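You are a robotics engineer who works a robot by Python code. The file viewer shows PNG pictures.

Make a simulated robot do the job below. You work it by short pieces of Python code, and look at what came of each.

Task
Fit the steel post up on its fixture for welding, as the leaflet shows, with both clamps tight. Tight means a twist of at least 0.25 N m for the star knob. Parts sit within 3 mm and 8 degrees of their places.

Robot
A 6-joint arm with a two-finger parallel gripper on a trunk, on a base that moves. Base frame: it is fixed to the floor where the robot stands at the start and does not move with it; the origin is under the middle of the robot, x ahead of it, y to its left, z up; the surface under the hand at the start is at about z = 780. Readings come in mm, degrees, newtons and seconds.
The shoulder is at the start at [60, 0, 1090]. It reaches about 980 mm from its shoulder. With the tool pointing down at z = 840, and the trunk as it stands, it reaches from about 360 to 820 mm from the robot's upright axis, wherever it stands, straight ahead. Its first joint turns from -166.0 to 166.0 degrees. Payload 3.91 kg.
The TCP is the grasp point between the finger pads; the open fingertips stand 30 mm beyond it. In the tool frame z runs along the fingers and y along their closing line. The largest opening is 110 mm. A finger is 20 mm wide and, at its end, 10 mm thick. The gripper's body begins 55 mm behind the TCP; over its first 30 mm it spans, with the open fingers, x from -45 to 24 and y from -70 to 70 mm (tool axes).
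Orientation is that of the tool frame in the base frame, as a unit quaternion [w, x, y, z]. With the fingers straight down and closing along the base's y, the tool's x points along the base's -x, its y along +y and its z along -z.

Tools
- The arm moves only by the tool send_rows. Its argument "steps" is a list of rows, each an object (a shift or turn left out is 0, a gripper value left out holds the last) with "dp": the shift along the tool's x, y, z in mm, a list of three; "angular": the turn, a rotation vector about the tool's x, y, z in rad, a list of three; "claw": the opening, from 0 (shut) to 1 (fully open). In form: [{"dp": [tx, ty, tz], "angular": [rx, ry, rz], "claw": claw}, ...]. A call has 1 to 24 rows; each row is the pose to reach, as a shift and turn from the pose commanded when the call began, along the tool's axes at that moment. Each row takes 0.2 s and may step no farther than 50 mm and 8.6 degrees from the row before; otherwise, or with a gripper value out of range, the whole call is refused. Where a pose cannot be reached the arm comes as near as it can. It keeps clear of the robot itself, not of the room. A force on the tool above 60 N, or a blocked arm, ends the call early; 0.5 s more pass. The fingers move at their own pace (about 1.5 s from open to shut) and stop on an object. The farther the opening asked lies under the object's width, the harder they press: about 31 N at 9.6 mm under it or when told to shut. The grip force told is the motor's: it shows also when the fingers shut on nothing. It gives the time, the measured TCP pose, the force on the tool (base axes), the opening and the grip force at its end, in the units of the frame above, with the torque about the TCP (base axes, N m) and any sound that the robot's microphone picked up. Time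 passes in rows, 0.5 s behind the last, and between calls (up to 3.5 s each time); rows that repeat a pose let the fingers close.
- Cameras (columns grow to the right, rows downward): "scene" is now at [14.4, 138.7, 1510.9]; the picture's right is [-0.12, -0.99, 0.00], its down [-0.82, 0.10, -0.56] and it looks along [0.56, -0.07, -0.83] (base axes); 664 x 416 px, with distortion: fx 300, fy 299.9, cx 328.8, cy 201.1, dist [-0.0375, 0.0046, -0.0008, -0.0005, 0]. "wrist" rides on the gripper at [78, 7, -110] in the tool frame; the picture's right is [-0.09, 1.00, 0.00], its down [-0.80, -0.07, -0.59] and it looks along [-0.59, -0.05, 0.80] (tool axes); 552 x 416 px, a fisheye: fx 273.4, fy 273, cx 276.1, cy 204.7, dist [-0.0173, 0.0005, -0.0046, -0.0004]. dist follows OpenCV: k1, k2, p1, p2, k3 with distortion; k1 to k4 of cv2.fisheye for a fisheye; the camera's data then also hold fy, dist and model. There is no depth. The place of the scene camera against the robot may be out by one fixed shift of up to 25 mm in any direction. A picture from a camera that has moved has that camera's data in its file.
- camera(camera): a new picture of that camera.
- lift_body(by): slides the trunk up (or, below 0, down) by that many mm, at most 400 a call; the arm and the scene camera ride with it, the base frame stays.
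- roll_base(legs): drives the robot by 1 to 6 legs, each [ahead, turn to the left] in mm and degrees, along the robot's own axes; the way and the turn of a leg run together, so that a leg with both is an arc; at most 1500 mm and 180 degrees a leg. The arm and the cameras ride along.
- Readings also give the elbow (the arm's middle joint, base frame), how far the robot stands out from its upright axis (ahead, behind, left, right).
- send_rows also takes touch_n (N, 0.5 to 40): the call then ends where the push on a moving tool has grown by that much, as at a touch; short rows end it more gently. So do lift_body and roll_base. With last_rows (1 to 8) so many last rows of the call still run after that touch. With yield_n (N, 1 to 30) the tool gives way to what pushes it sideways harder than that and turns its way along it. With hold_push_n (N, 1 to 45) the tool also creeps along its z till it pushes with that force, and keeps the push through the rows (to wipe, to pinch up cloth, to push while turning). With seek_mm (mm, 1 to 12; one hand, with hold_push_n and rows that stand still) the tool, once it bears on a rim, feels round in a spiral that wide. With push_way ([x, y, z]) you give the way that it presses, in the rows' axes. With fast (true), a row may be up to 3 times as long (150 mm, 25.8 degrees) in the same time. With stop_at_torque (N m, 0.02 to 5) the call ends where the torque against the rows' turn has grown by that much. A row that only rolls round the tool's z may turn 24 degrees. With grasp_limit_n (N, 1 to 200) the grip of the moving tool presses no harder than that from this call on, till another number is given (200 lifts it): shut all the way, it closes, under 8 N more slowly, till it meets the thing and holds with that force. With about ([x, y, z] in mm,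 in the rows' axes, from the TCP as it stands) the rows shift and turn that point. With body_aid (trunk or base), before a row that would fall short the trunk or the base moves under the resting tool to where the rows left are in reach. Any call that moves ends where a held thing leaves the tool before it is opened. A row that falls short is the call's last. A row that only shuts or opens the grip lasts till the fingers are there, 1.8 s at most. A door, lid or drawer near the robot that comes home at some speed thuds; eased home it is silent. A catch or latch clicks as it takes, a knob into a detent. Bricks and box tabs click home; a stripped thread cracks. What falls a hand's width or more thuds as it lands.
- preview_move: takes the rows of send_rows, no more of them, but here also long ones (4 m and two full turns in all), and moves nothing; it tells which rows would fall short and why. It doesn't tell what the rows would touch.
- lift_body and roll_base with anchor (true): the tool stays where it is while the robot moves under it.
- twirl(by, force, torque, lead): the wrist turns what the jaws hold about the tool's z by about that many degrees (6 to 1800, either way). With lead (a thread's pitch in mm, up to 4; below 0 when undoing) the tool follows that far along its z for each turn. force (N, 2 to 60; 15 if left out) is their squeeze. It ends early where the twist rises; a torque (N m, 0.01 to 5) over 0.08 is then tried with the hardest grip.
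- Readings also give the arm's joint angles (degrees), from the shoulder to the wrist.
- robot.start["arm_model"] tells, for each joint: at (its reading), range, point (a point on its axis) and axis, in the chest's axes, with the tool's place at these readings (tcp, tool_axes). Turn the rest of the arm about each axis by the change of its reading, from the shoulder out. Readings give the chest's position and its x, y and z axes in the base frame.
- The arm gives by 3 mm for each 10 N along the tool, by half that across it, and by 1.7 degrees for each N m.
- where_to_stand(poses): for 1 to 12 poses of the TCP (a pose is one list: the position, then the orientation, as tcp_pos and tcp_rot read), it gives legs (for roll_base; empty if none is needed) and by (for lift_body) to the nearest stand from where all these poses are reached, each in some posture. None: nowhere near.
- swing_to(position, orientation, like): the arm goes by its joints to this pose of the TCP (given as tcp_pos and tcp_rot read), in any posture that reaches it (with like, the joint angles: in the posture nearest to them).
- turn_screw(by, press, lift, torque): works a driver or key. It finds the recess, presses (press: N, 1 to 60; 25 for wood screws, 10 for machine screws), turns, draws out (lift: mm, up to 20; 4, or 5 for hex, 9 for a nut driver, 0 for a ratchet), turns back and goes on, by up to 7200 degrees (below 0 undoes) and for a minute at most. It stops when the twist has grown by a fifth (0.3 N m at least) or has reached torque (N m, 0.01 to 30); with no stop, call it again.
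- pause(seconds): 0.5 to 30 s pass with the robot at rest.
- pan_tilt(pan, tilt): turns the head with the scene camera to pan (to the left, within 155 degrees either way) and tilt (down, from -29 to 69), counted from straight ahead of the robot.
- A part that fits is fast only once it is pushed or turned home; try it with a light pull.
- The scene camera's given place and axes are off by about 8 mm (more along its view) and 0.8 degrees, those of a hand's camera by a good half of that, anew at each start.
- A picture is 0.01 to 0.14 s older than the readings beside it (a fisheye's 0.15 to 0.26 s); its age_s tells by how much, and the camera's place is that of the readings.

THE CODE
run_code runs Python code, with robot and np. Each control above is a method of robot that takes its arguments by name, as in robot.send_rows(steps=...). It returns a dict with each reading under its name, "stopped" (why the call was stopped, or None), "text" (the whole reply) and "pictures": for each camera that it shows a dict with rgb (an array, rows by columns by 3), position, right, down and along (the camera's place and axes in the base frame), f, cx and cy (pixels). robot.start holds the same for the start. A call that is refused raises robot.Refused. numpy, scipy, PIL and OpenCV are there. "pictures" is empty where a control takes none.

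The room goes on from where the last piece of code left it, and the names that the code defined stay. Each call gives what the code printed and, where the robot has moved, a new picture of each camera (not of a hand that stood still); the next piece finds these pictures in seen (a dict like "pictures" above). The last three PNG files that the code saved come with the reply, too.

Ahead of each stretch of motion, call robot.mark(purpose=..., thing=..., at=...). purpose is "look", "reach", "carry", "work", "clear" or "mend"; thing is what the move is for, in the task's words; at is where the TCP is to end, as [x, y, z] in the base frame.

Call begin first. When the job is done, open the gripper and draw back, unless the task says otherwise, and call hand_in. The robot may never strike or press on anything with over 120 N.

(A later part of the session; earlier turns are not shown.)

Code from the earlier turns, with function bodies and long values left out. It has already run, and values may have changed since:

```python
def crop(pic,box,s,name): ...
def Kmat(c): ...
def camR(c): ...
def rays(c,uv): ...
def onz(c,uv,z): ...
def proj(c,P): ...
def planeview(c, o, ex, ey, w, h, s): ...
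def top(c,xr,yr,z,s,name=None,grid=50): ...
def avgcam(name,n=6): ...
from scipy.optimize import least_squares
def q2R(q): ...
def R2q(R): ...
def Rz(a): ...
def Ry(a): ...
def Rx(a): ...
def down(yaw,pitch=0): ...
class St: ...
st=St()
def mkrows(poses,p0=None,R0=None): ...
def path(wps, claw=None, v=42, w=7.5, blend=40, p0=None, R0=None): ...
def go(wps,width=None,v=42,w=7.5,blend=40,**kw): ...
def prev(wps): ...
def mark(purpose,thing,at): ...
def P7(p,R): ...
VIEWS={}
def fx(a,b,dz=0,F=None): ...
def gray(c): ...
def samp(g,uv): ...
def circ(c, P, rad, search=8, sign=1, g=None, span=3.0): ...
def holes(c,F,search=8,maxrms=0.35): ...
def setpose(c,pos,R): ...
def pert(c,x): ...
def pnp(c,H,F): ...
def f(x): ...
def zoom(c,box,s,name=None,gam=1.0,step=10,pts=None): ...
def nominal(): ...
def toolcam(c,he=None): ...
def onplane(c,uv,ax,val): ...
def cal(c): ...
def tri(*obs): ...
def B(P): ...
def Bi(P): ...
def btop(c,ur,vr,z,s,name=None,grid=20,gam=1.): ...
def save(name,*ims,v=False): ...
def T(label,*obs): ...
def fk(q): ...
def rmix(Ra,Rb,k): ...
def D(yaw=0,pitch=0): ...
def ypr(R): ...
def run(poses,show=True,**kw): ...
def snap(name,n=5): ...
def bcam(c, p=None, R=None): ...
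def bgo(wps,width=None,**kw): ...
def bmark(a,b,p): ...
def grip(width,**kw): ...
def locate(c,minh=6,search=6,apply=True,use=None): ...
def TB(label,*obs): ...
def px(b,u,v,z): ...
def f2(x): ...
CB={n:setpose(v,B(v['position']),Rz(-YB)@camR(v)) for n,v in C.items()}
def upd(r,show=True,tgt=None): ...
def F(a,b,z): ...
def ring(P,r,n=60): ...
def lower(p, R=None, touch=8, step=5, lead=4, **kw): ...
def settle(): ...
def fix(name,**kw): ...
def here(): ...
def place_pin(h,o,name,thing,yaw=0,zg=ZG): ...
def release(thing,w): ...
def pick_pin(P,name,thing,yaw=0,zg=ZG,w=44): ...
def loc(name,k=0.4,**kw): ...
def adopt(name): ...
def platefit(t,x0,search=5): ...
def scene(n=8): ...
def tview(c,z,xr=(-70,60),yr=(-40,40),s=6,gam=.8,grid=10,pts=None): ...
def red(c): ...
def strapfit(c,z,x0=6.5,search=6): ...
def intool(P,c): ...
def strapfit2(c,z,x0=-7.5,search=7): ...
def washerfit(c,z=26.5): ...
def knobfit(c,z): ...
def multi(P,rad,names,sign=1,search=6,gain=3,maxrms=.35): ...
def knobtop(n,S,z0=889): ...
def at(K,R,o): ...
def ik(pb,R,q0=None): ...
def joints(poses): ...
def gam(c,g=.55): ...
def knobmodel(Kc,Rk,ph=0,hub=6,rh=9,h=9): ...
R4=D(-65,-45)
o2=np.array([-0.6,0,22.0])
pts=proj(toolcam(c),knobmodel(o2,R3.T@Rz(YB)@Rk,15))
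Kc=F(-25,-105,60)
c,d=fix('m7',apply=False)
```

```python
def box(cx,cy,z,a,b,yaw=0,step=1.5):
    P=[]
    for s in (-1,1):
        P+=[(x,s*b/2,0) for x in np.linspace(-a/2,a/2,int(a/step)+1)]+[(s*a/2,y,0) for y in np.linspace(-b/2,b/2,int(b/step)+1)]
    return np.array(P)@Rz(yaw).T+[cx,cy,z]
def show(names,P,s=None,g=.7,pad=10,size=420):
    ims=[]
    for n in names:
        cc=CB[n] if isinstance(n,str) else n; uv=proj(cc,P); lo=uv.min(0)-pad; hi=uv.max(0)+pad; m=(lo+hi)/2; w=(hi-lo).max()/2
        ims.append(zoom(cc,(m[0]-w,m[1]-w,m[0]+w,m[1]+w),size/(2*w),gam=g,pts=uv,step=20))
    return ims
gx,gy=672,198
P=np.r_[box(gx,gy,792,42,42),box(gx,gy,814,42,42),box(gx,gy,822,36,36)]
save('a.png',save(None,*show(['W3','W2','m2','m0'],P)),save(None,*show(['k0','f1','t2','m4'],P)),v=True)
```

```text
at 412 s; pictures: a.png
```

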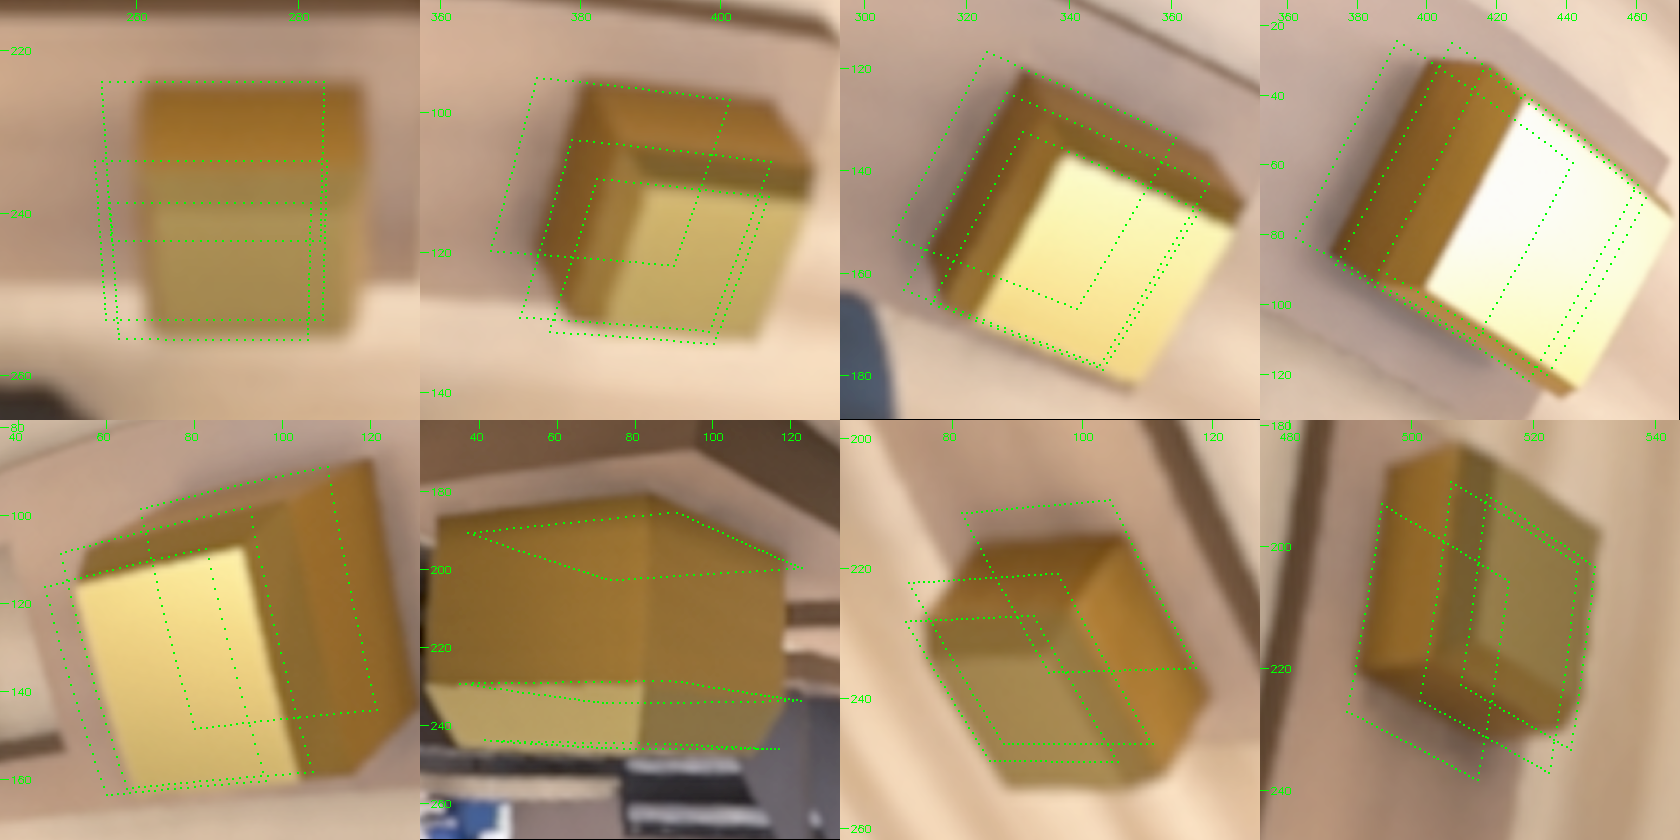

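```python
adopt('m7'); p=here(); G=np.array([672,205,825.])
bmark('reach','brass block',G)
bgo([([p[0],p[1],932],None),([p[0]+30,p[1]+10,945],None),([650,197,920],D(0)),(G+[0,0,65],None),(G+[0,0,40],None)],58,blend=30)
c,d=fix('b0',minh=5)
gx,gy=672,205
P=np.r_[box(gx,gy,790,41.5,41.5),box(gx,gy,814,41.5,41.5),box(gx,gy,822,35.5,35.5)]
save('a.png',*show(['b0','W3','t2'],P,size=520))
```

```text
t 414.2 bench [671.85 206.01 865.55] ypr [ 0.27  0.11 -0.02] F [-0.21 -0.37  0.9 ] M [-0.02 -0.01  0.01] w 58.0 g 0.0 stop None err [-0.15  1.01  0.55]
  mean F [ 0.25 -0.21  0.1 ]
no fix IndexError
at 415 s; pictures: scene, wrist, a.png
```

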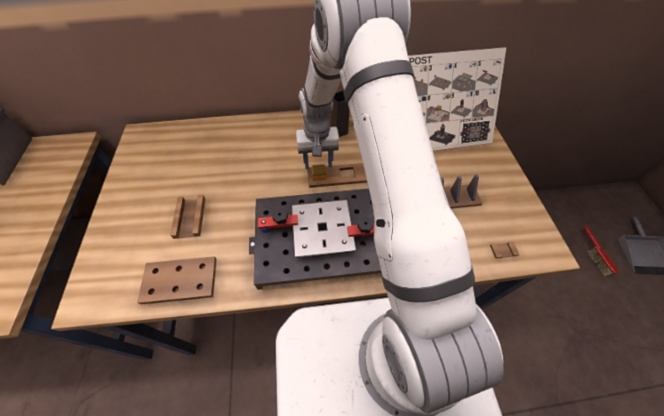

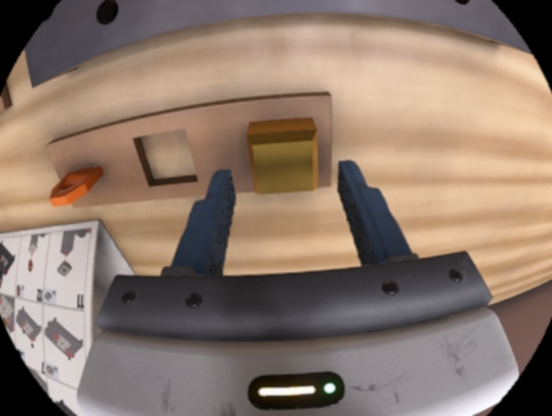

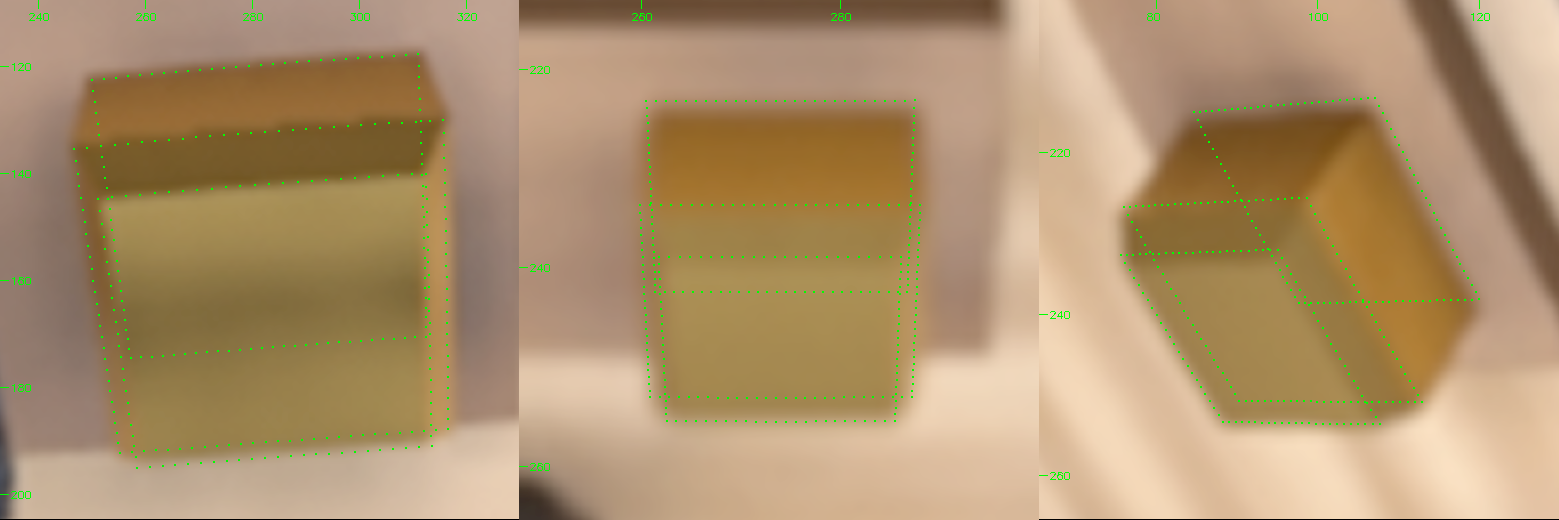

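```python
bgo([([671.8,205.2,825],D(0))],v=18)
r=grip(0); assert 39<r['width']<44
c,d=loc('b1',apply=False)
p=here(); bmark('carry','brass block',F(0,0,59))
r=bgo([(p+[0,0,55],None),([630,207,920],None),(F(20,0,100),None),(F(0,0,80),None)],v=32,blend=30)
c,d=fix('b2',minh=5)
def blk(x,y,z): return np.r_[box(x,y,z,41.5,41.5),box(x,y,z-24,41.5,41.5),box(x,y,z-32,35.5,35.5)]
save('a.png',*show([toolcam(VIEWS['b1']),toolcam(c)],blk(0,0,35),size=700))
```

```text
t 416.0 bench [672.84 206.18 823.75] ypr [0.27 0.   0.  ] F [ 0.08 -0.29  0.3 ] M [-0.    0.01  0.03] w 58.0 g 0.1 stop None err [ 1.04  0.98 -1.25]
t 417.5 bench [673.09 205.63 824.55] ypr [ 0.27  0.11 -0.02] F [-1.06 -0.29  0.5 ] M [ 0.01 -0.02  0.03] w 42.1 g 31.1 stop None 
   ['mean force: [-0.07, -0.03, 0.1]']
no fix IndexError
t 420.5 bench [457.1  214.22 904.25] ypr [ 0.27  0.11 -0.02] F [ 0.63 -0.03 -5.8 ] M [-0.01  0.02  0.01] w 42.1 g 30.5 stop None err [ 0.33 -1.51  0.29]
  mean F [ 0.25 -0.19 -5.16]
locate n 11 rms 0.09 tcp [456.54 214.63 904.68] ypr [0.21 0.12 0.08] vs est [-0.34 -0.65  0.63] vs read [-0.86  0.33  0.43]
at 421 s; pictures: scene, wrist, a.png
```

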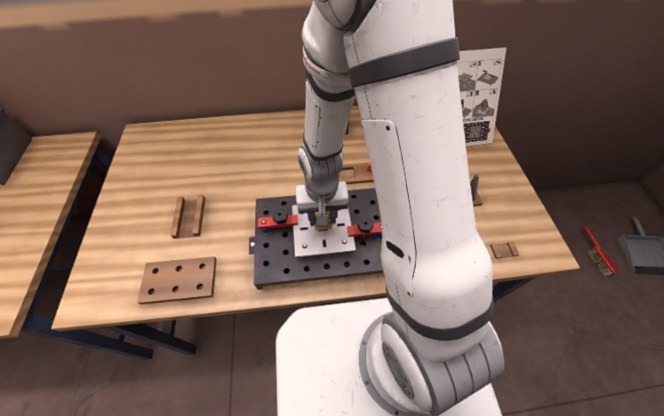

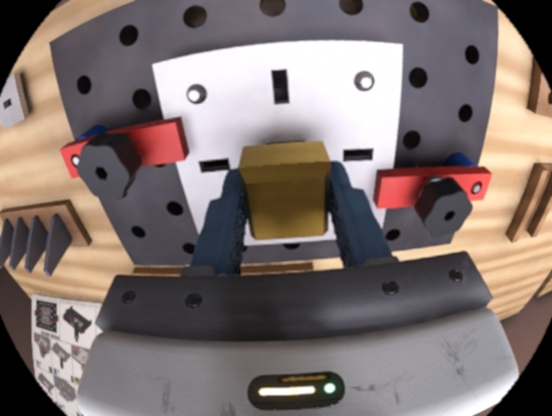

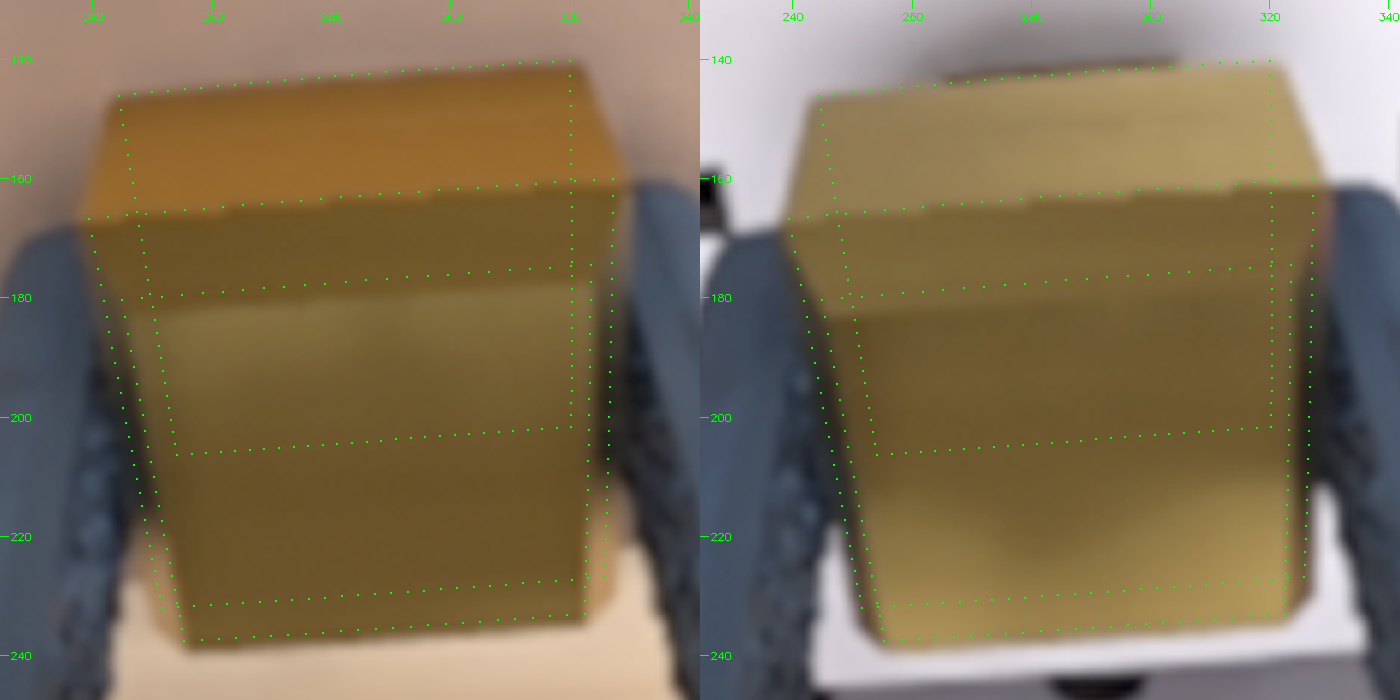

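```python
t=toolcam(c)
uv=np.array([(243,146.5),(322,140.7),(237.8,167.3),(329.8,161),(245.5,183.3),(324,177.5),(255.5,240),(323,235),(251,233.8),(328,229)])
def mdl(x,w=21.3):
    z1,z2,z3,a=x[2:6]
    return np.array([(w,-w,z1),(w,w,z1),(w,-w,z2),(w,w,z2),(a,-a,z3),(a,a,z3),(-a,-a,z3),(-a,a,z3),(-w,-w,z2),(-w,w,z2)])+[x[0],x[1],0]
s=least_squares(lambda x:(proj(t,mdl(x))-uv).ravel(),[0,0,35,11,3,17.5]); print(s.x,np.abs(s.fun).max()); ob=s.x.copy()
def edge(c,P0,P1,n,span=2.5,m=9,g=None):
    # offset along n of the strongest edge near the segment P0-P1
    g=gray(c) if g is None else g; n=np.array(n,float); ts=np.linspace(-span,span,31)
    P=np.linspace(P0,P1,m)[:,None]+ts[None,:,None]*n
    v=samp(g,proj(c,P.reshape(-1,3))).reshape(m,-1).mean(0); dv=np.diff(v)**2
    return float((dv*(ts[1:]+ts[:-1])/2).sum()/dv.sum())
def rect(c,ctr,a,b):
    ctr=np.array(ctr); o=[]
    for ax,h,l in ((0,a/2,b/2),(1,b/2,a/2)):
        n=np.eye(3)[ax]; e=np.eye(3)[1-ax]
        o.append([edge(c,ctr+s*h*n-.6*l*e,ctr+s*h*n+.6*l*e,n) for s in (-1,1)])
    o=np.array(o); return np.r_[o.mean(1),[a,b]+o[:,1]-o[:,0]]
for n in ('m4','m5','m7'):
    print(n,rect(CB[n],F(0,0,24),24.5,24.5),rect(CB[n],F(48,0,24),20.5,8.5),rect(CB[n],F(-48,0,24),20.5,8.5),rect(CB[n],F(0,48,24),8.5,20.5),rect(CB[n],F(0,-48,24),8.5,20.5))
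```

```text
[-0.04  0.28 32.89  9.47  0.81 17.49] 0.7342483387027698
m4 [ 0.08  0.2  24.12 24.02] [ 0.05  0.31 20.29  7.94] [ 0.17  0.19 20.29  7.96] [ 0.03  0.02  8.29 19.66] [ 0.17  0.25  8.24 20.3 ]
m5 [ 0.07  0.18 24.14 24.  ] [ 0.06  0.28 20.27  7.93] [ 0.23  0.15 20.37  8.03] [ 0.02  0.04  8.35 19.67] [ 0.17  0.25  8.35 20.38]
m7 [-0.05  0.29 24.2  24.1 ] [-0.16  0.38 19.96  8.18] [ 0.06  0.22 20.5   8.21] [-0.05  0.16  8.19 19.74] [ 0.41  0.31  9.66 22.16]
at 421 s; pictures: none, as the robot has not moved
```

```python
PL=F(0.1,0.22,24)
r=lower(PL+[0,-0.2,29.5],D(0),touch=9,step=3,lead=1)
c,d=fix('b3',apply=False); print(B(c['vp'])-PL)
save('a.png',*show([toolcam(c)],mdl(ob),size=700))
```

```text
t 423.8 bench [457.27 217.4  879.62] ypr [-0.07 -0.49 -0.17] F [ 2.22 -0.53 -5.4 ] M [-0.07 -0.04  0.03] w 42.1 g 30.6 stop stopped in row 10: the force on the tool changed by as much as was asked; the commanded pose now lies on the row's line, as far along as the tool got 
   ["stopped in row 10: the force on the tool changed by as much as was asked; the commanded pose now lies on the row's line, as far along as the tool got"]
  mean F [ 2.13 -0.78 -5.02]
locate n 9 rms 0.16 tcp [457.01 216.33 879.94] ypr [ 0.02 -0.45 -0.01] vs est [-0.26 -1.07  0.32] vs read [-0.26 -1.07  0.32]
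[ 0.14  0.37 31.98]
at 424 s; pictures: scene, wrist, a.png
```

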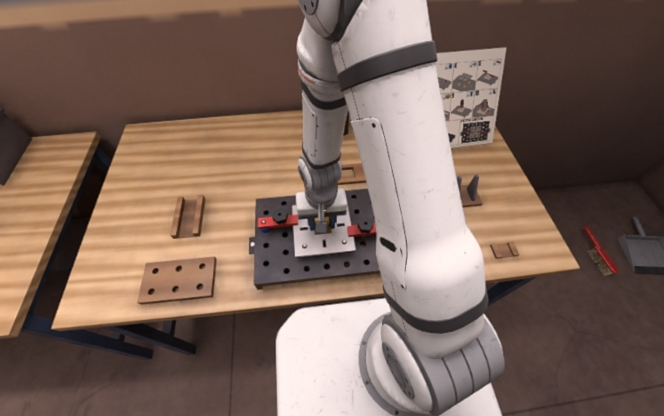

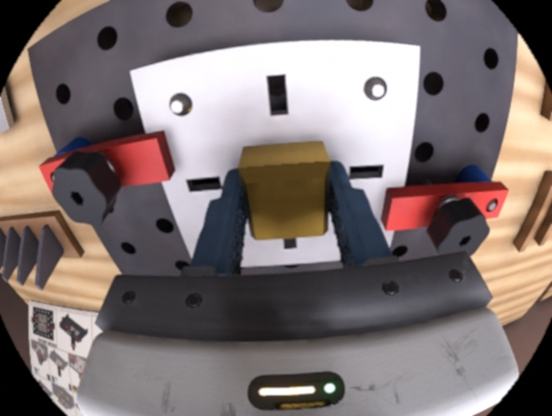

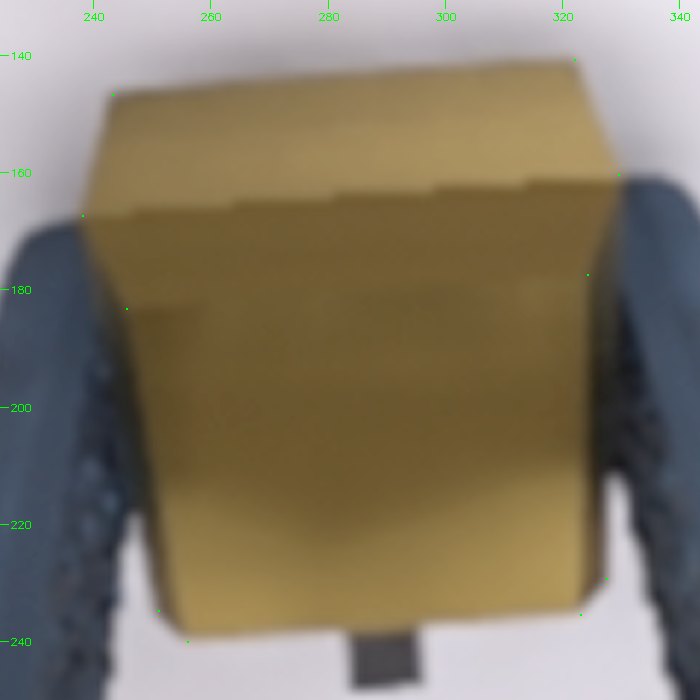

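```python
def tube(x,y,z,yaw,h=140,w=50):
    return np.r_[box(x,y,z,w,w,yaw,3),box(x,y,z+h,w,w,yaw,3),box(x,y,z+h,w-6,w-6,yaw,3),np.array([Rz(yaw)@[a*w/2,b*w/2,k]+[x,y,z] for a in(-1,1) for b in (-1,1) for k in np.linspace(0,h,20)])]
S=scene(); CB['S']=S
P=tube(864,115,780,19)
save('a.png',save(None,*show(['W2','S0','x2','w2'],P,g=.5)),save(None,*show(['k0','f0','f7','pl0'],P,g=.5)),v=True)
```

```text
scene 14 [ 0.05 -3.01  0.77 -0.14 -0.11  0.04] 0.05632711039941659
at 424 s; pictures: a.png
```

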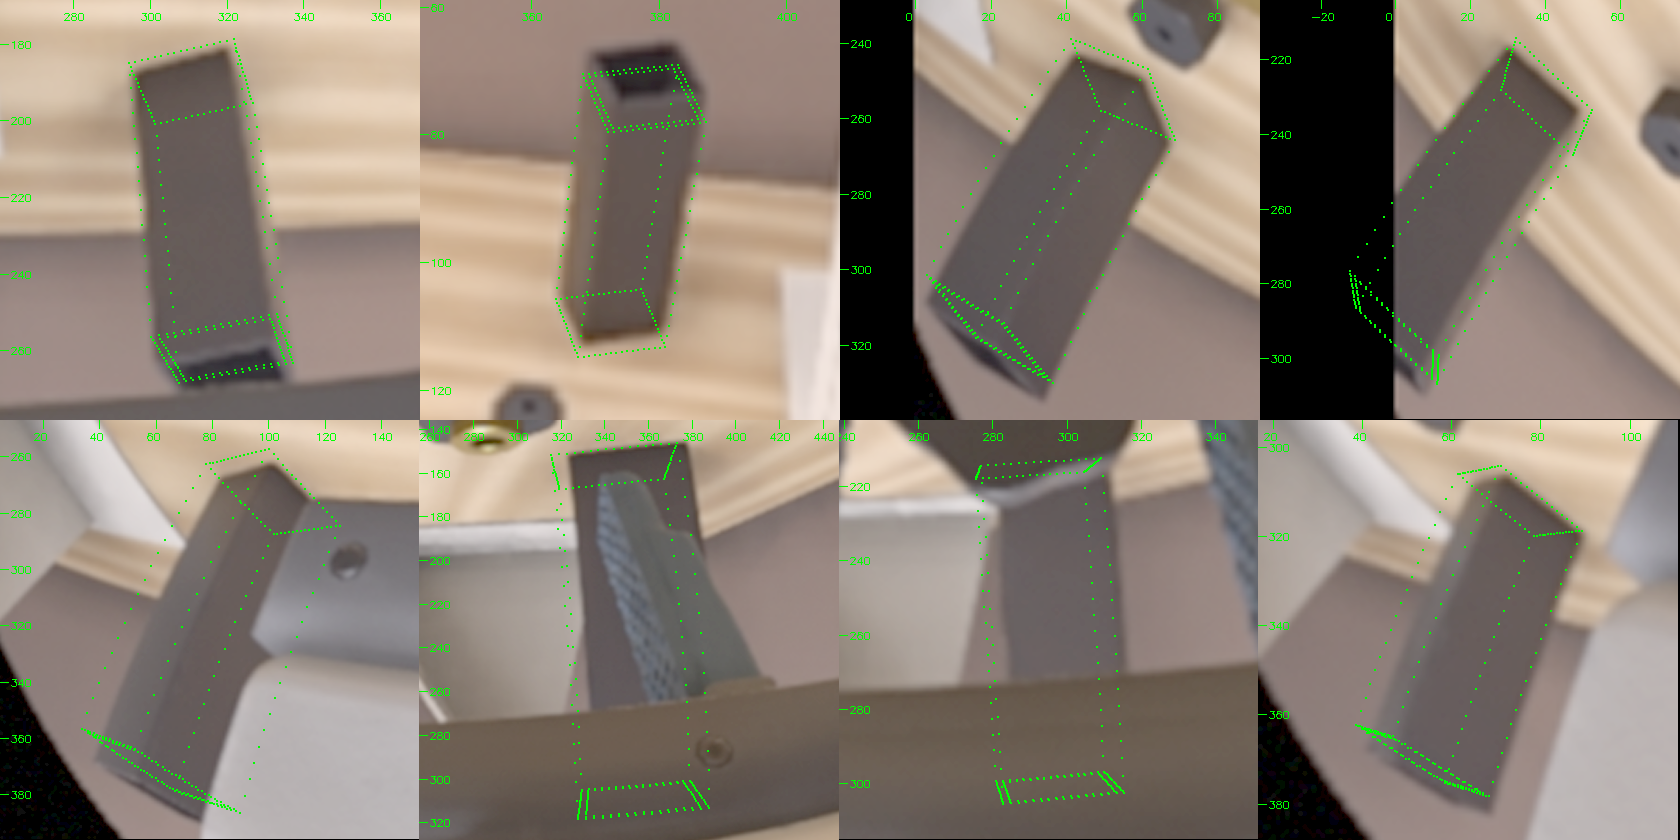

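```python
a=TB('leaflet BL',('W2',(249,135)),('W0',(339,237)),('S0',(402.5,138)))
print(onz(CB['S0'],[(417,35)],1050),onz(CB['S0'],[(399,101)],781))
assert a[1]<25
adopt('b3'); release('brass block',58)
p=here(); G=np.array([871,116,905.])
bmark('reach','tube',G)
ps=path([(Bi([p[0],p[1],925]),None),(Bi([p[0]+50,p[1]-10,960]),None),(Bi(G+[-30,6,85]),D(19)),(Bi(G+[0,0,68]),None)],68/110,blend=30)
print(robot.preview_move(steps=mkrows(ps+[(Bi(G),D(19),None)]))['text'])
run(ps)
c,d=fix('u0',apply=False)
z=B(st.mp)[2]-929.3; print(z)
save('a.png',tview(c,z,(-40,60),(-45,45),8,grid=10,gam=.5,pts=tube(0,0,z,0,150)))
```

```text
leaflet BL [730.61   9.7  785.36] err 0.99
[[ 870.39   20.19 1050.  ]] [[925.08  20.92 781.  ]]
t 424.9 bench [454.76 216.31 879.55] ypr [ 0.04 -0.48 -0.17] F [-0.08  0.29  0.1 ] M [-0.05 -0.01  0.  ] w 58.1 g 0.1 stop None 
   ['mean force: [1.0, -0.56, -2.11]']
every row is in reach
t 428.1 bench [869.88 113.65 972.45] ypr [18.65  0.35 -0.1 ] F [ 0.36  0.2  -0.5 ] M [-0.03  0.   -0.01] w 68.4 g 0.0 stop None err [-1.12 -2.35 -0.55]
  mean F [-0.14 -0.11 -0.12]
no fix IndexError
43.14845154410557
at 429 s; pictures: scene, wrist, a.png
```

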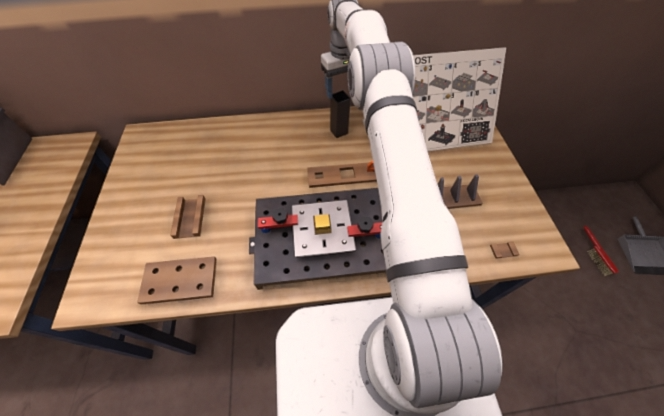

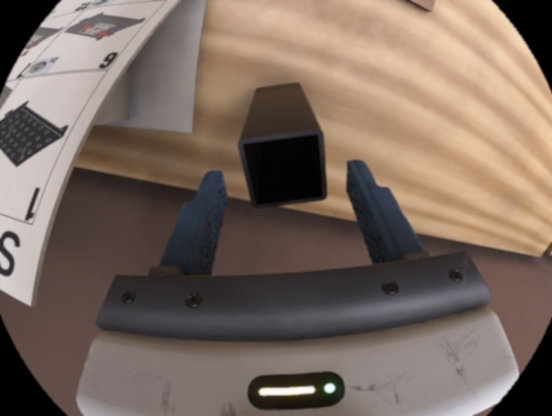

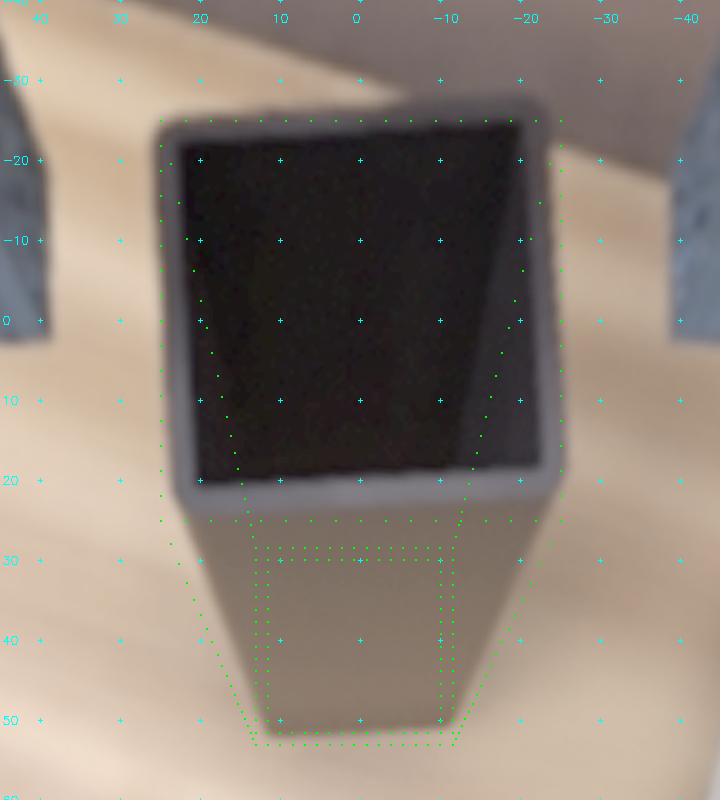

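```python
q=st.p+st.R@np.array([-2.9,0,44.8]); yaw=ypr(st.R)[0]+3.3
run(path([(q+[0,0,33],D(yaw)),(q+[0,0,-18],None)],None,20))
r=grip(0); assert 47<r['width']<52
c,d=loc('u1',apply=False)
p=here(); bmark('carry','tube',PL+[0,0,132])
r=bgo([(p+[-3,0,50],None),([790,135,1010],None),(PL+[50,-10,200],D(0)),(PL+[0,0,195],None),(PL+[0,0,174],None)],v=34,blend=35)
c,d=fix('u2')
save('a.png',*show([toolcam(VIEWS['u1']),toolcam(c)],tube(0,0,-18,0,150),size=780,g=.5))
```

```text
t 429.9 bench [872.66 114.1  909.65] ypr [22.1   0.23  0.01] F [ 1.45  0.4  -0.1 ] M [-0.03 -0.03 -0.01] w 68.4 g 0.1 stop None err [-0.68 -2.08 -0.38]
t 431.0 bench [872.65 113.79 909.65] ypr [22.21  0.34  0.02] F [-0.79 -0.53 -0.1 ] M [ 0.03 -0.02 -0.01] w 50.1 g 31.3 stop None 
   ['mean force: [-0.28, -0.3, -0.25]']
no fix IndexError
t 434.9 bench [ 456.87  215.02 1020.05] ypr [-0.18  0.21 -0.14] F [-0.05  0.92 -6.  ] M [ 0.03  0.02 -0.02] w 50.1 g 31.0 stop None err [-0.   -0.93 -1.91]
  mean F [ 0.11 -0.3  -6.39]
locate n 15 rms 0.07 tcp [ 457.27  216.21 1020.62] ypr [-0.07  0.23 -0.03] vs est [ 0.4   0.54 -0.77] vs read [0.3  1.16 0.37]
at 435 s; pictures: scene, wrist, a.png
```

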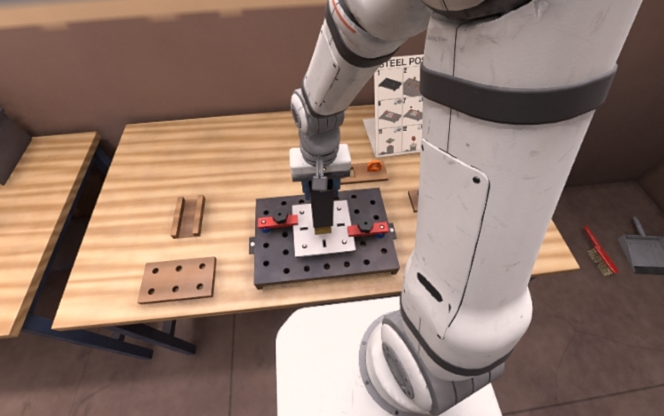

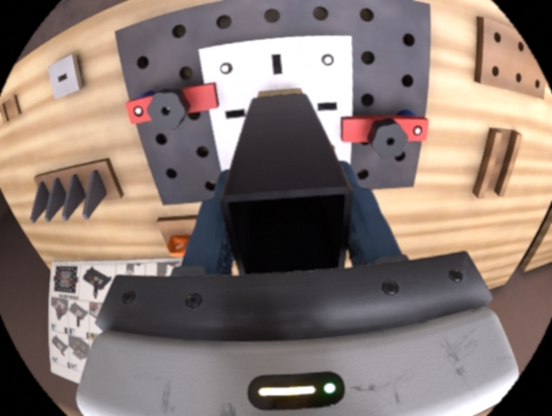

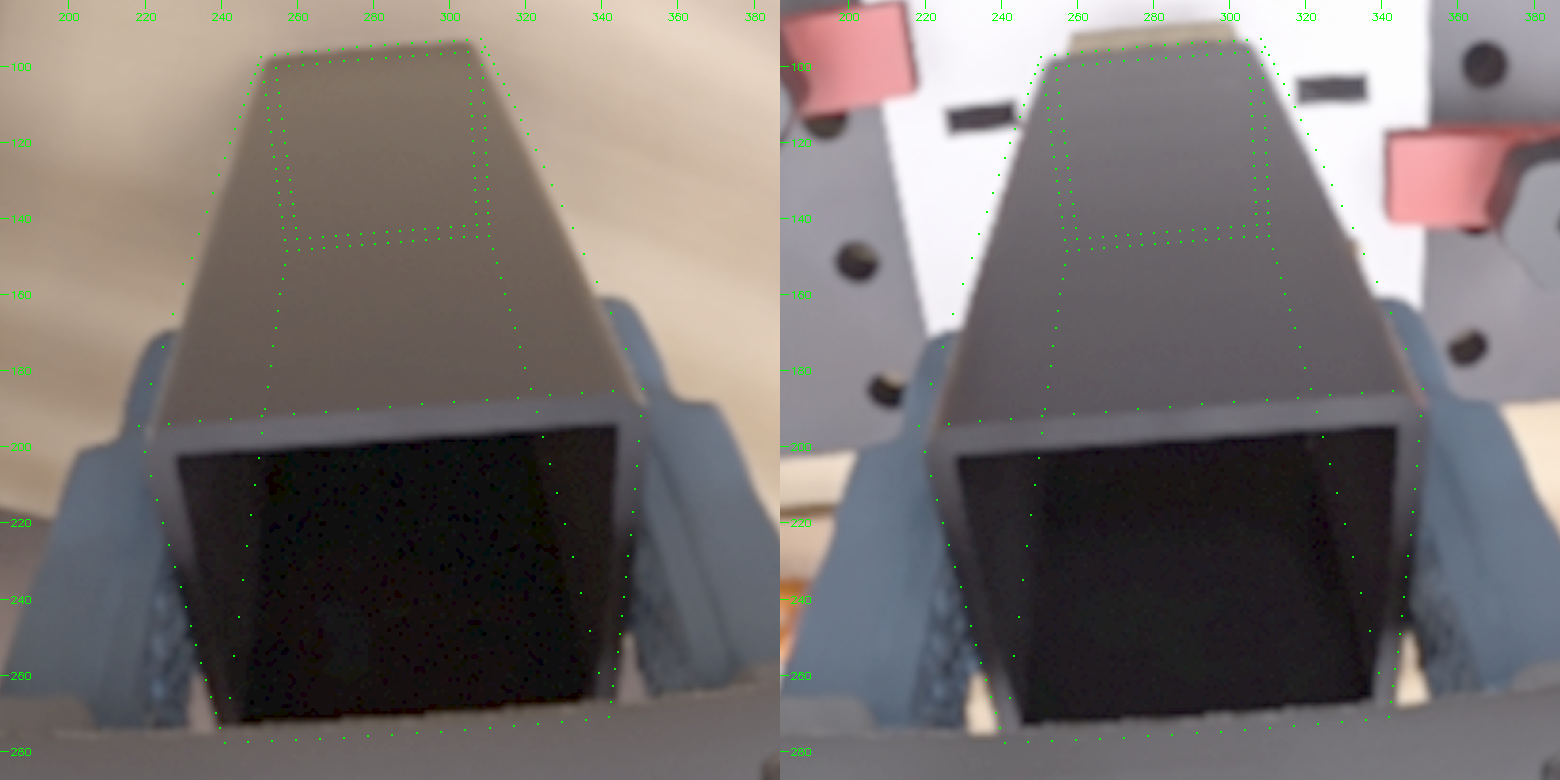

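```python
r=lower(PL+[-0.4,-0.1,127.5],D(0),touch=12,step=4.5,lead=2)
c,d=fix('u3',apply=False); print(B(c['vp'])-PL)
save('a.png',*show(['u3'],tube(*PL,0,150),size=780,g=.5))
```

```text
t 438.0 bench [456.28 215.81 978.8 ] ypr [-0.18  0.21 -0.14] F [ 0.58 -0.98 -3.3 ] M [0.05 0.08 0.02] w 50.1 g 31.2 stop None err [-0.19 -0.05  3.34]
  mean F [ 0.06 -0.42 -3.17]
locate n 13 rms 0.08 tcp [456.98 215.88 977.56] ypr [-0.05  0.3   0.09] vs est [0.56 0.04 1.1 ] vs read [ 0.67  0.17 -1.24]
[  0.1   -0.08 129.6 ]
at 439 s; pictures: scene, wrist, a.png
```

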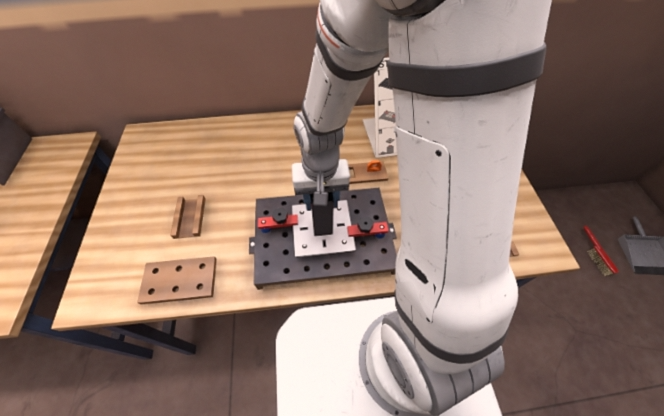

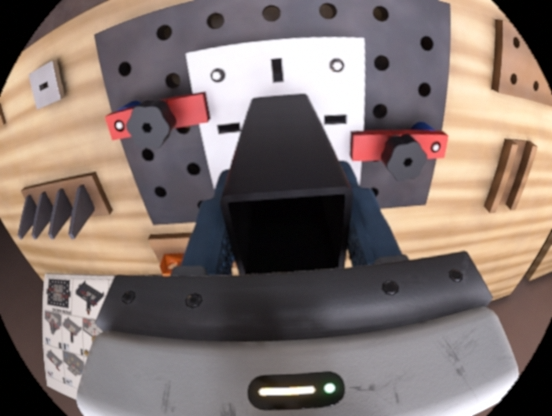

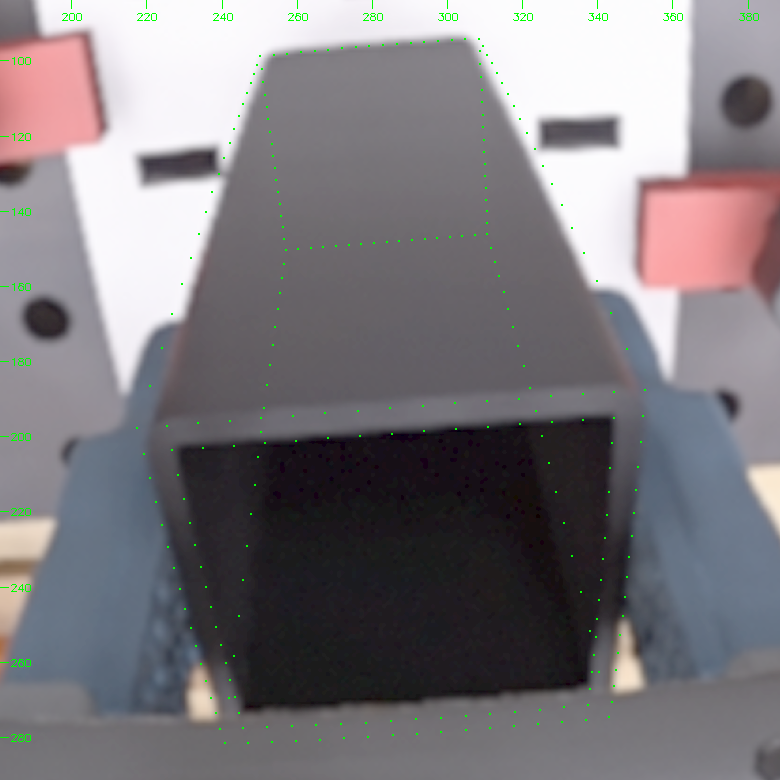

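```python
def poly(V,step=2):
    V=np.array(V,float); return np.vstack([np.linspace(V[i],V[(i+1)%len(V)],max(2,int(np.linalg.norm(V[i]-V[(i+1)%len(V)])/step))) for i in range(len(V))])
GW,GH,GT,GTOP,GTOE=45,70,7.4,10,8
def gusset(O,R=np.eye(3)):
    # origin: middle of the foot; x toward the tall side
    o=[(GW/2,0),(GW/2,GH),(GW/2-GTOP,GH),(-GW/2,GTOE),(-GW/2,0)]
    P=np.vstack([poly([(a,s*GT/2,b) for a,b in o],3) for s in (-1,1)]+[np.linspace((a,-GT/2,b),(a,GT/2,b),5) for a,b in o])
    return P@np.array(R).T+O
GT_=[TB('top',('W2',u2),('W0',u0)) for u2,u0 in [((136.3,59.2),(323.2,181)),((93.6,69.5),(288.8,175.3)),((59.4,80.4),(252.8,169.8)),((32.3,90.8),(216.7,164.4))]]
P=gusset([548,-86.5,790])
save('a.png',save(None,*show(['W2','W0','i5b'],P,g=.5,size=520)),save(None,*show(['m7','i0c','h0'],P,g=.5,size=520)),v=True)
```

```text
top [564.96 -86.21 858.97] err 0.05
top [ 564.42 -138.25  859.97] err 0.05
top [ 564.26 -190.31  860.47] err 0.07
top [ 563.85 -242.33  860.88] err 0.01
at 439 s; pictures: a.png
```

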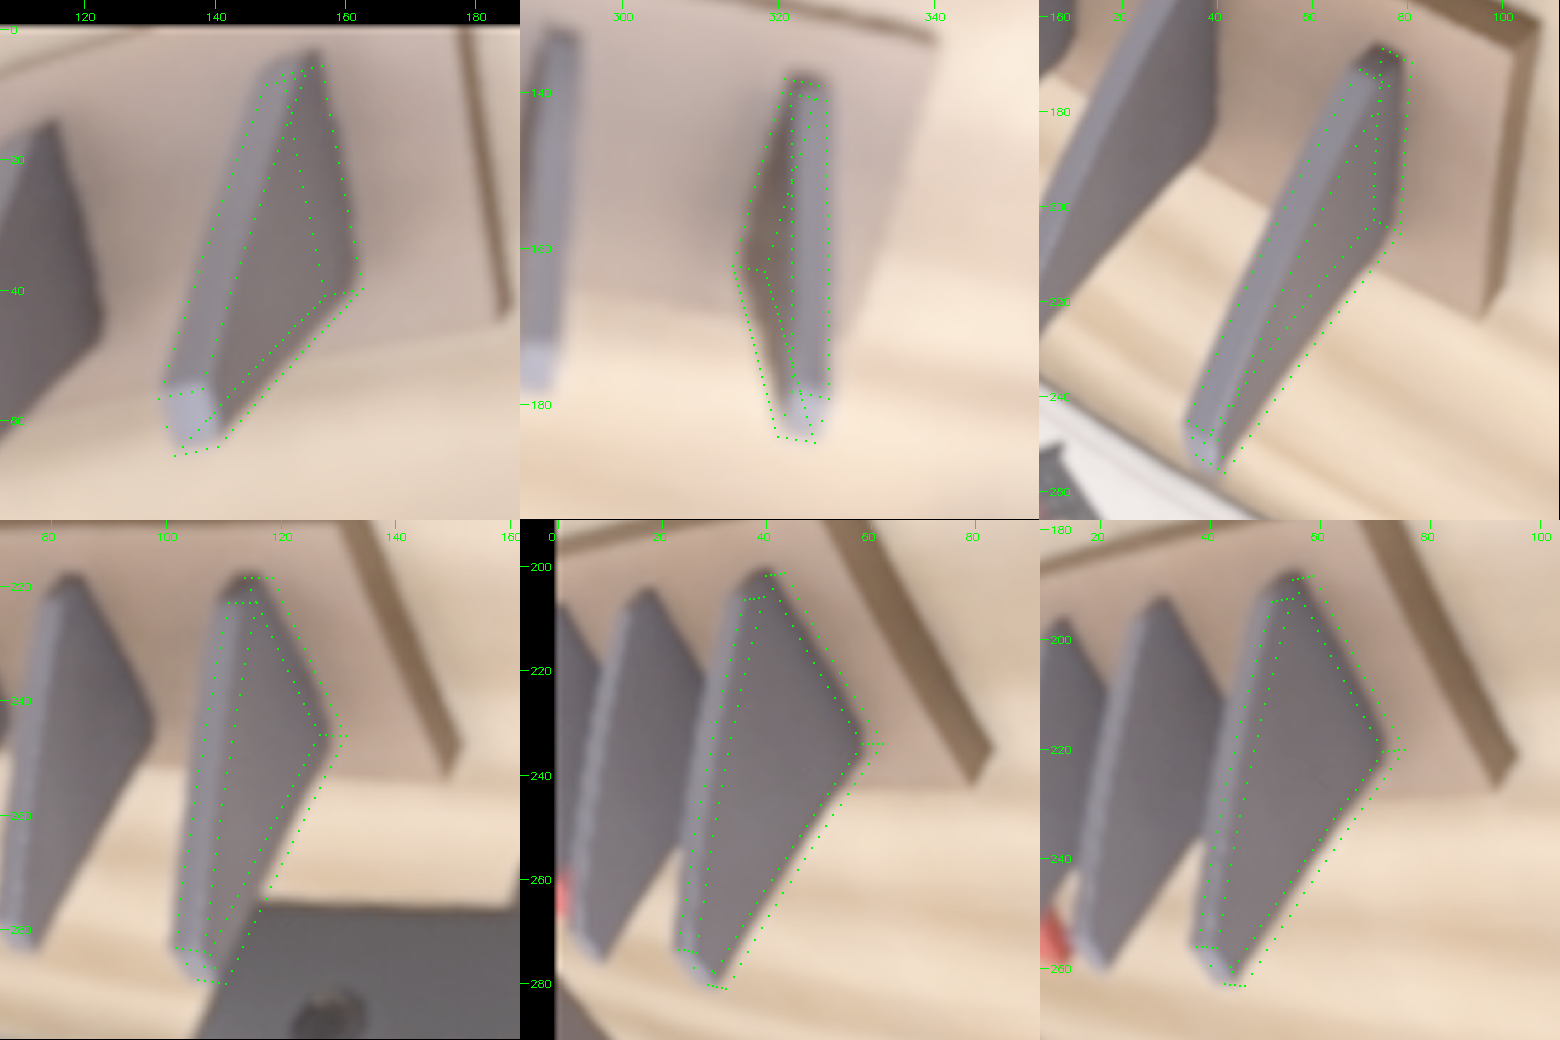

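```python
TH=27; GO=np.array([-5.6,0,46.7])
RACK=[np.array([547.3-0.2*i,-87.3-52*i,790]) for i in range(4)]
def gpose(O,yaw): return O+Rz(yaw)@GO, D(yaw,TH)
def slot(yaw): return PL+Rz(yaw)@[-48,0,0]
for back in (70,90,110):
    print('back',back); sh=np.array([back,0,0])
    for i in range(4): print(' rack',i,*ik(gpose(RACK[i],0)[0]+sh,D(0,TH),[20,40,0,120,0,-10,0]))
    for yaw in (0,90,-90,180):
        for q0 in ([-10,30,0,120,0,-20,-yaw],[-10,30,0,120,0,40,-yaw]):
            p,R=gpose(slot(yaw),yaw); print(' ',yaw,*ik(p+sh,R,q0))
```

```text
back 70
 rack 0 [ 25.55  48.69  -0.   118.82 -43.21 -16.57  19.02] 5.1447529238121254e-05
 rack 1 [ 31.34  49.93   0.   114.38 -60.54 -15.7   31.22] 7.718786493412143e-05
 rack 2 [ 36.49  51.59   0.   108.97 -79.82 -15.89  46.13] 9.710314546121697e-05
 rack 3 [ 41.05  53.72  -0.   102.6  -98.32 -17.51  61.01] 0.00012732652248031702
  0 [-23.33  33.84   0.   147.32  22.56 -28.09   0.99] 1.2350588699303556e-05
  0 [-23.33  33.84  -0.   147.32  22.56 -28.09   0.99] 2.3428927918219096e-05
  90 [   4.8    38.6    -0.    126.79 -119.92  -31.48   28.73] 0.0001009890419929787
  90 [   4.81   38.6    -0.    126.79   60.06   31.48 -151.25] 5.256176510619261e-05
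  -90 [-32.41  43.3    0.   113.32 -33.56  43.85 151.15] 2.5034584429631356e-05
  -90 [-32.41  43.3   -0.   113.32 -33.56  43.85 151.15] 2.2991517834970227e-05
  180 [ -11.43   49.92    0.     96.66    6.01   60.07 -172.7 ] 2.402603292420658e-05
  180 [ -11.43   49.92    0.     96.66    6.01   60.07 -172.7 ] 9.718777027942258e-06
back 90
 rack 0 [ 24.48  49.59   0.   115.55 -47.56 -14.72  24.61] 6.46024296907473e-05
 rack 1 [ 30.11  50.89  -0.   111.18 -66.23 -14.37  38.32] 8.917122862133599e-05
 rack 2 [ 35.17  52.62  -0.   105.82 -85.95 -15.17  53.78] 0.0001245935180333441
 rack 3 [  39.67   54.82    0.     99.47 -103.77  -17.34   68.04] 0.00014630254190385717
  0 [-21.83  34.22   0.   144.4   22.98 -25.74  -1.18] 1.443322604218439e-05
  0 [-21.83  34.22  -0.   144.4   22.98 -25.74  -1.18] 2.123144089352261e-05
  90 [   4.58   39.74   -0.    123.29 -122.97  -32.65   32.58] 9.704442839571986e-05
  90 [   4.59   39.74   -0.    123.29   57.02   32.66 -147.4 ] 4.557195178235719e-05
  -90 [-31.18  44.54   0.   110.06 -33.12  45.26 148.96] 2.5420787451503567e-05
  -90 [-31.18  44.54  -0.   110.06 -33.12  45.26 148.96] 2.040280734606406e-05
  180 [ -11.04   51.75    0.     92.3     5.67   62.61 -172.66] 2.5903428775459446e-05
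  180 [ -11.04   51.75    0.     92.3     5.67   62.61 -172.66] 1.1421176850490156e-05
back 110
 rack 0 [ 23.5   50.58   0.   112.18 -53.34 -12.99  31.55] 8.122495258645312e-05
 rack 1 [ 28.97  51.95   0.   107.85 -73.3  -13.24  46.71] 0.0001153955266663621
 rack 2 [ 33.92  53.74  -0.   102.53 -92.94 -14.67  62.2 ] 0.00015483570548245894
 rack 3 [  38.36   56.02   -0.     96.17 -109.58  -17.37   75.34] 0.0001631840986112401
  0 [-20.5   34.74   0.   141.41  23.67 -23.46  -3.39] 1.7097956072480783e-05
  0 [-20.5   34.74   0.   141.41  23.67 -23.46  -3.39] 1.8809904834129385e-05
  90 [   4.38   40.97   -0.    119.72 -125.78  -33.93   36.17] 9.287343692159506e-05
  90 [   4.39   40.97   -0.    119.71   54.2    33.93 -143.81] 3.922886041299373e-05
  -90 [-30.03  45.86   0.   106.68 -32.65  46.71 146.8 ] 2.5716554962730307e-05
  -90 [-30.03  45.86   0.   106.68 -32.65  46.71 146.8 ] 1.7824844657581668e-05
  180 [ -10.68   53.7    -0.     87.74    5.37   65.23 -172.62] 2.80213370118918e-05
  180 [ -10.68   53.7    -0.     87.74    5.37   65.23 -172.62] 1.3622976553051558e-05
at 439 s; pictures: none, as the robot has not moved
```

```python
TH=26; GO=np.array([8-30*np.sin(np.radians(TH)),0,20+30*np.cos(np.radians(TH))])
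p=here(); G,RG=gpose(RACK[3],0)
W1_=[([p[0],p[1],1040],None),([p[0]+5,p[1]-50,1055],None),(G+[-15,60,140],D(0,20)),(G+[0,0,95],RG),(G+[0,0,65],RG)]
ps=path([(Bi(a),b) for a,b in W1_],blend=30); Q=joints(ps); print(Q[:,[4,5,6]].round().tolist())
def lean(yaw,pitch): return D(yaw,pitch)
T_,RT=gpose(slot(180),180)
W2_=[(G+[0,0,40],None),(G+[10,15,125],D(25,TH)),([600,0,985],D(100,TH)),(T_+[50,-35,80],D(165,TH)),(T_+[6,0,45],RT),(T_+[2,0,17],RT)]
ps2=path([(Bi(a),b) for a,b in W2_],blend=30,w=8.4,p0=Bi(G),R0=RG); Q=joints(ps+ps2); print(len(ps2),Q[len(ps):,[4,5,6]].round().tolist())
print(robot.preview_move(steps=mkrows(ps[2::3]+[(Bi(G),RG,None)]+ps2[::-3][::-1]+[(Bi(T_),RT,None)]))['text'])
```

```text
min [ -18.44    7.83   -0.    114.17   -0.26   18.07 -116.96    0.  ] 
max [ 46.26  41.92  -0.   136.5   74.72  36.9   18.65   0.  ] 
step [ 6.65  5.07  0.    3.87 13.25  5.46 15.68  0.  ] 
end [  46.26   41.92   -0.    114.17   74.72   19.15 -116.96    0.  ]
[[-0.0, 28.0, 19.0], [-0.0, 33.0, 18.0], [-0.0, 37.0, 14.0], [-0.0, 36.0, 8.0], [-0.0, 32.0, 2.0], [1.0, 28.0, -6.0], [4.0, 25.0, -15.0], [8.0, 22.0, -26.0], [15.0, 20.0, -38.0], [23.0, 18.0, -51.0], [32.0, 18.0, -63.0], [39.0, 19.0, -75.0], [50.0, 19.0, -89.0], [64.0, 20.0, -104.0], [71.0, 20.0, -113.0], [75.0, 19.0, -117.0]]
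min [ -18.44    7.83   -0.    104.72   -0.26   18.07 -172.54    0.  ] 
max [ 46.61  48.19   0.   136.5   88.86  61.84  18.65   0.  ] 
step [ 6.65  6.27  0.    3.87 14.15  5.55 15.68  0.  ] 
end [ -13.09   41.87    0.    111.32    7.25   52.41 -172.54    0.  ]
25 [[89.0, 18.0, -132.0], [78.0, 20.0, -122.0], [64.0, 24.0, -115.0], [53.0, 30.0, -112.0], [48.0, 35.0, -113.0], [45.0, 38.0, -116.0], [43.0, 40.0, -120.0], [40.0, 43.0, -123.0], [38.0, 45.0, -126.0], [36.0, 47.0, -129.0], [33.0, 50.0, -132.0], [31.0, 52.0, -135.0], [29.0, 54.0, -138.0], [26.0, 56.0, -141.0], [24.0, 57.0, -144.0], [22.0, 58.0, -148.0], [20.0, 59.0, -151.0], [18.0, 60.0, -155.0], [16.0, 61.0, -158.0], [13.0, 61.0, -161.0], [11.0, 62.0, -164.0], [9.0, 61.0, -168.0], [7.0, 57.0, -171.0], [7.0, 54.0, -172.0], [7.0, 52.0, -173.0]]
would fall short: row 15, 16 (row 15: joint 6 at its end (1 is at the shoulder); short by 4.0 mm and 18.0 degrees; another posture of the arm reaches the last pose; with body_aid the robot looks for a place from which the rows are in reach)
at 439 s; pictures: scene, wrist
```

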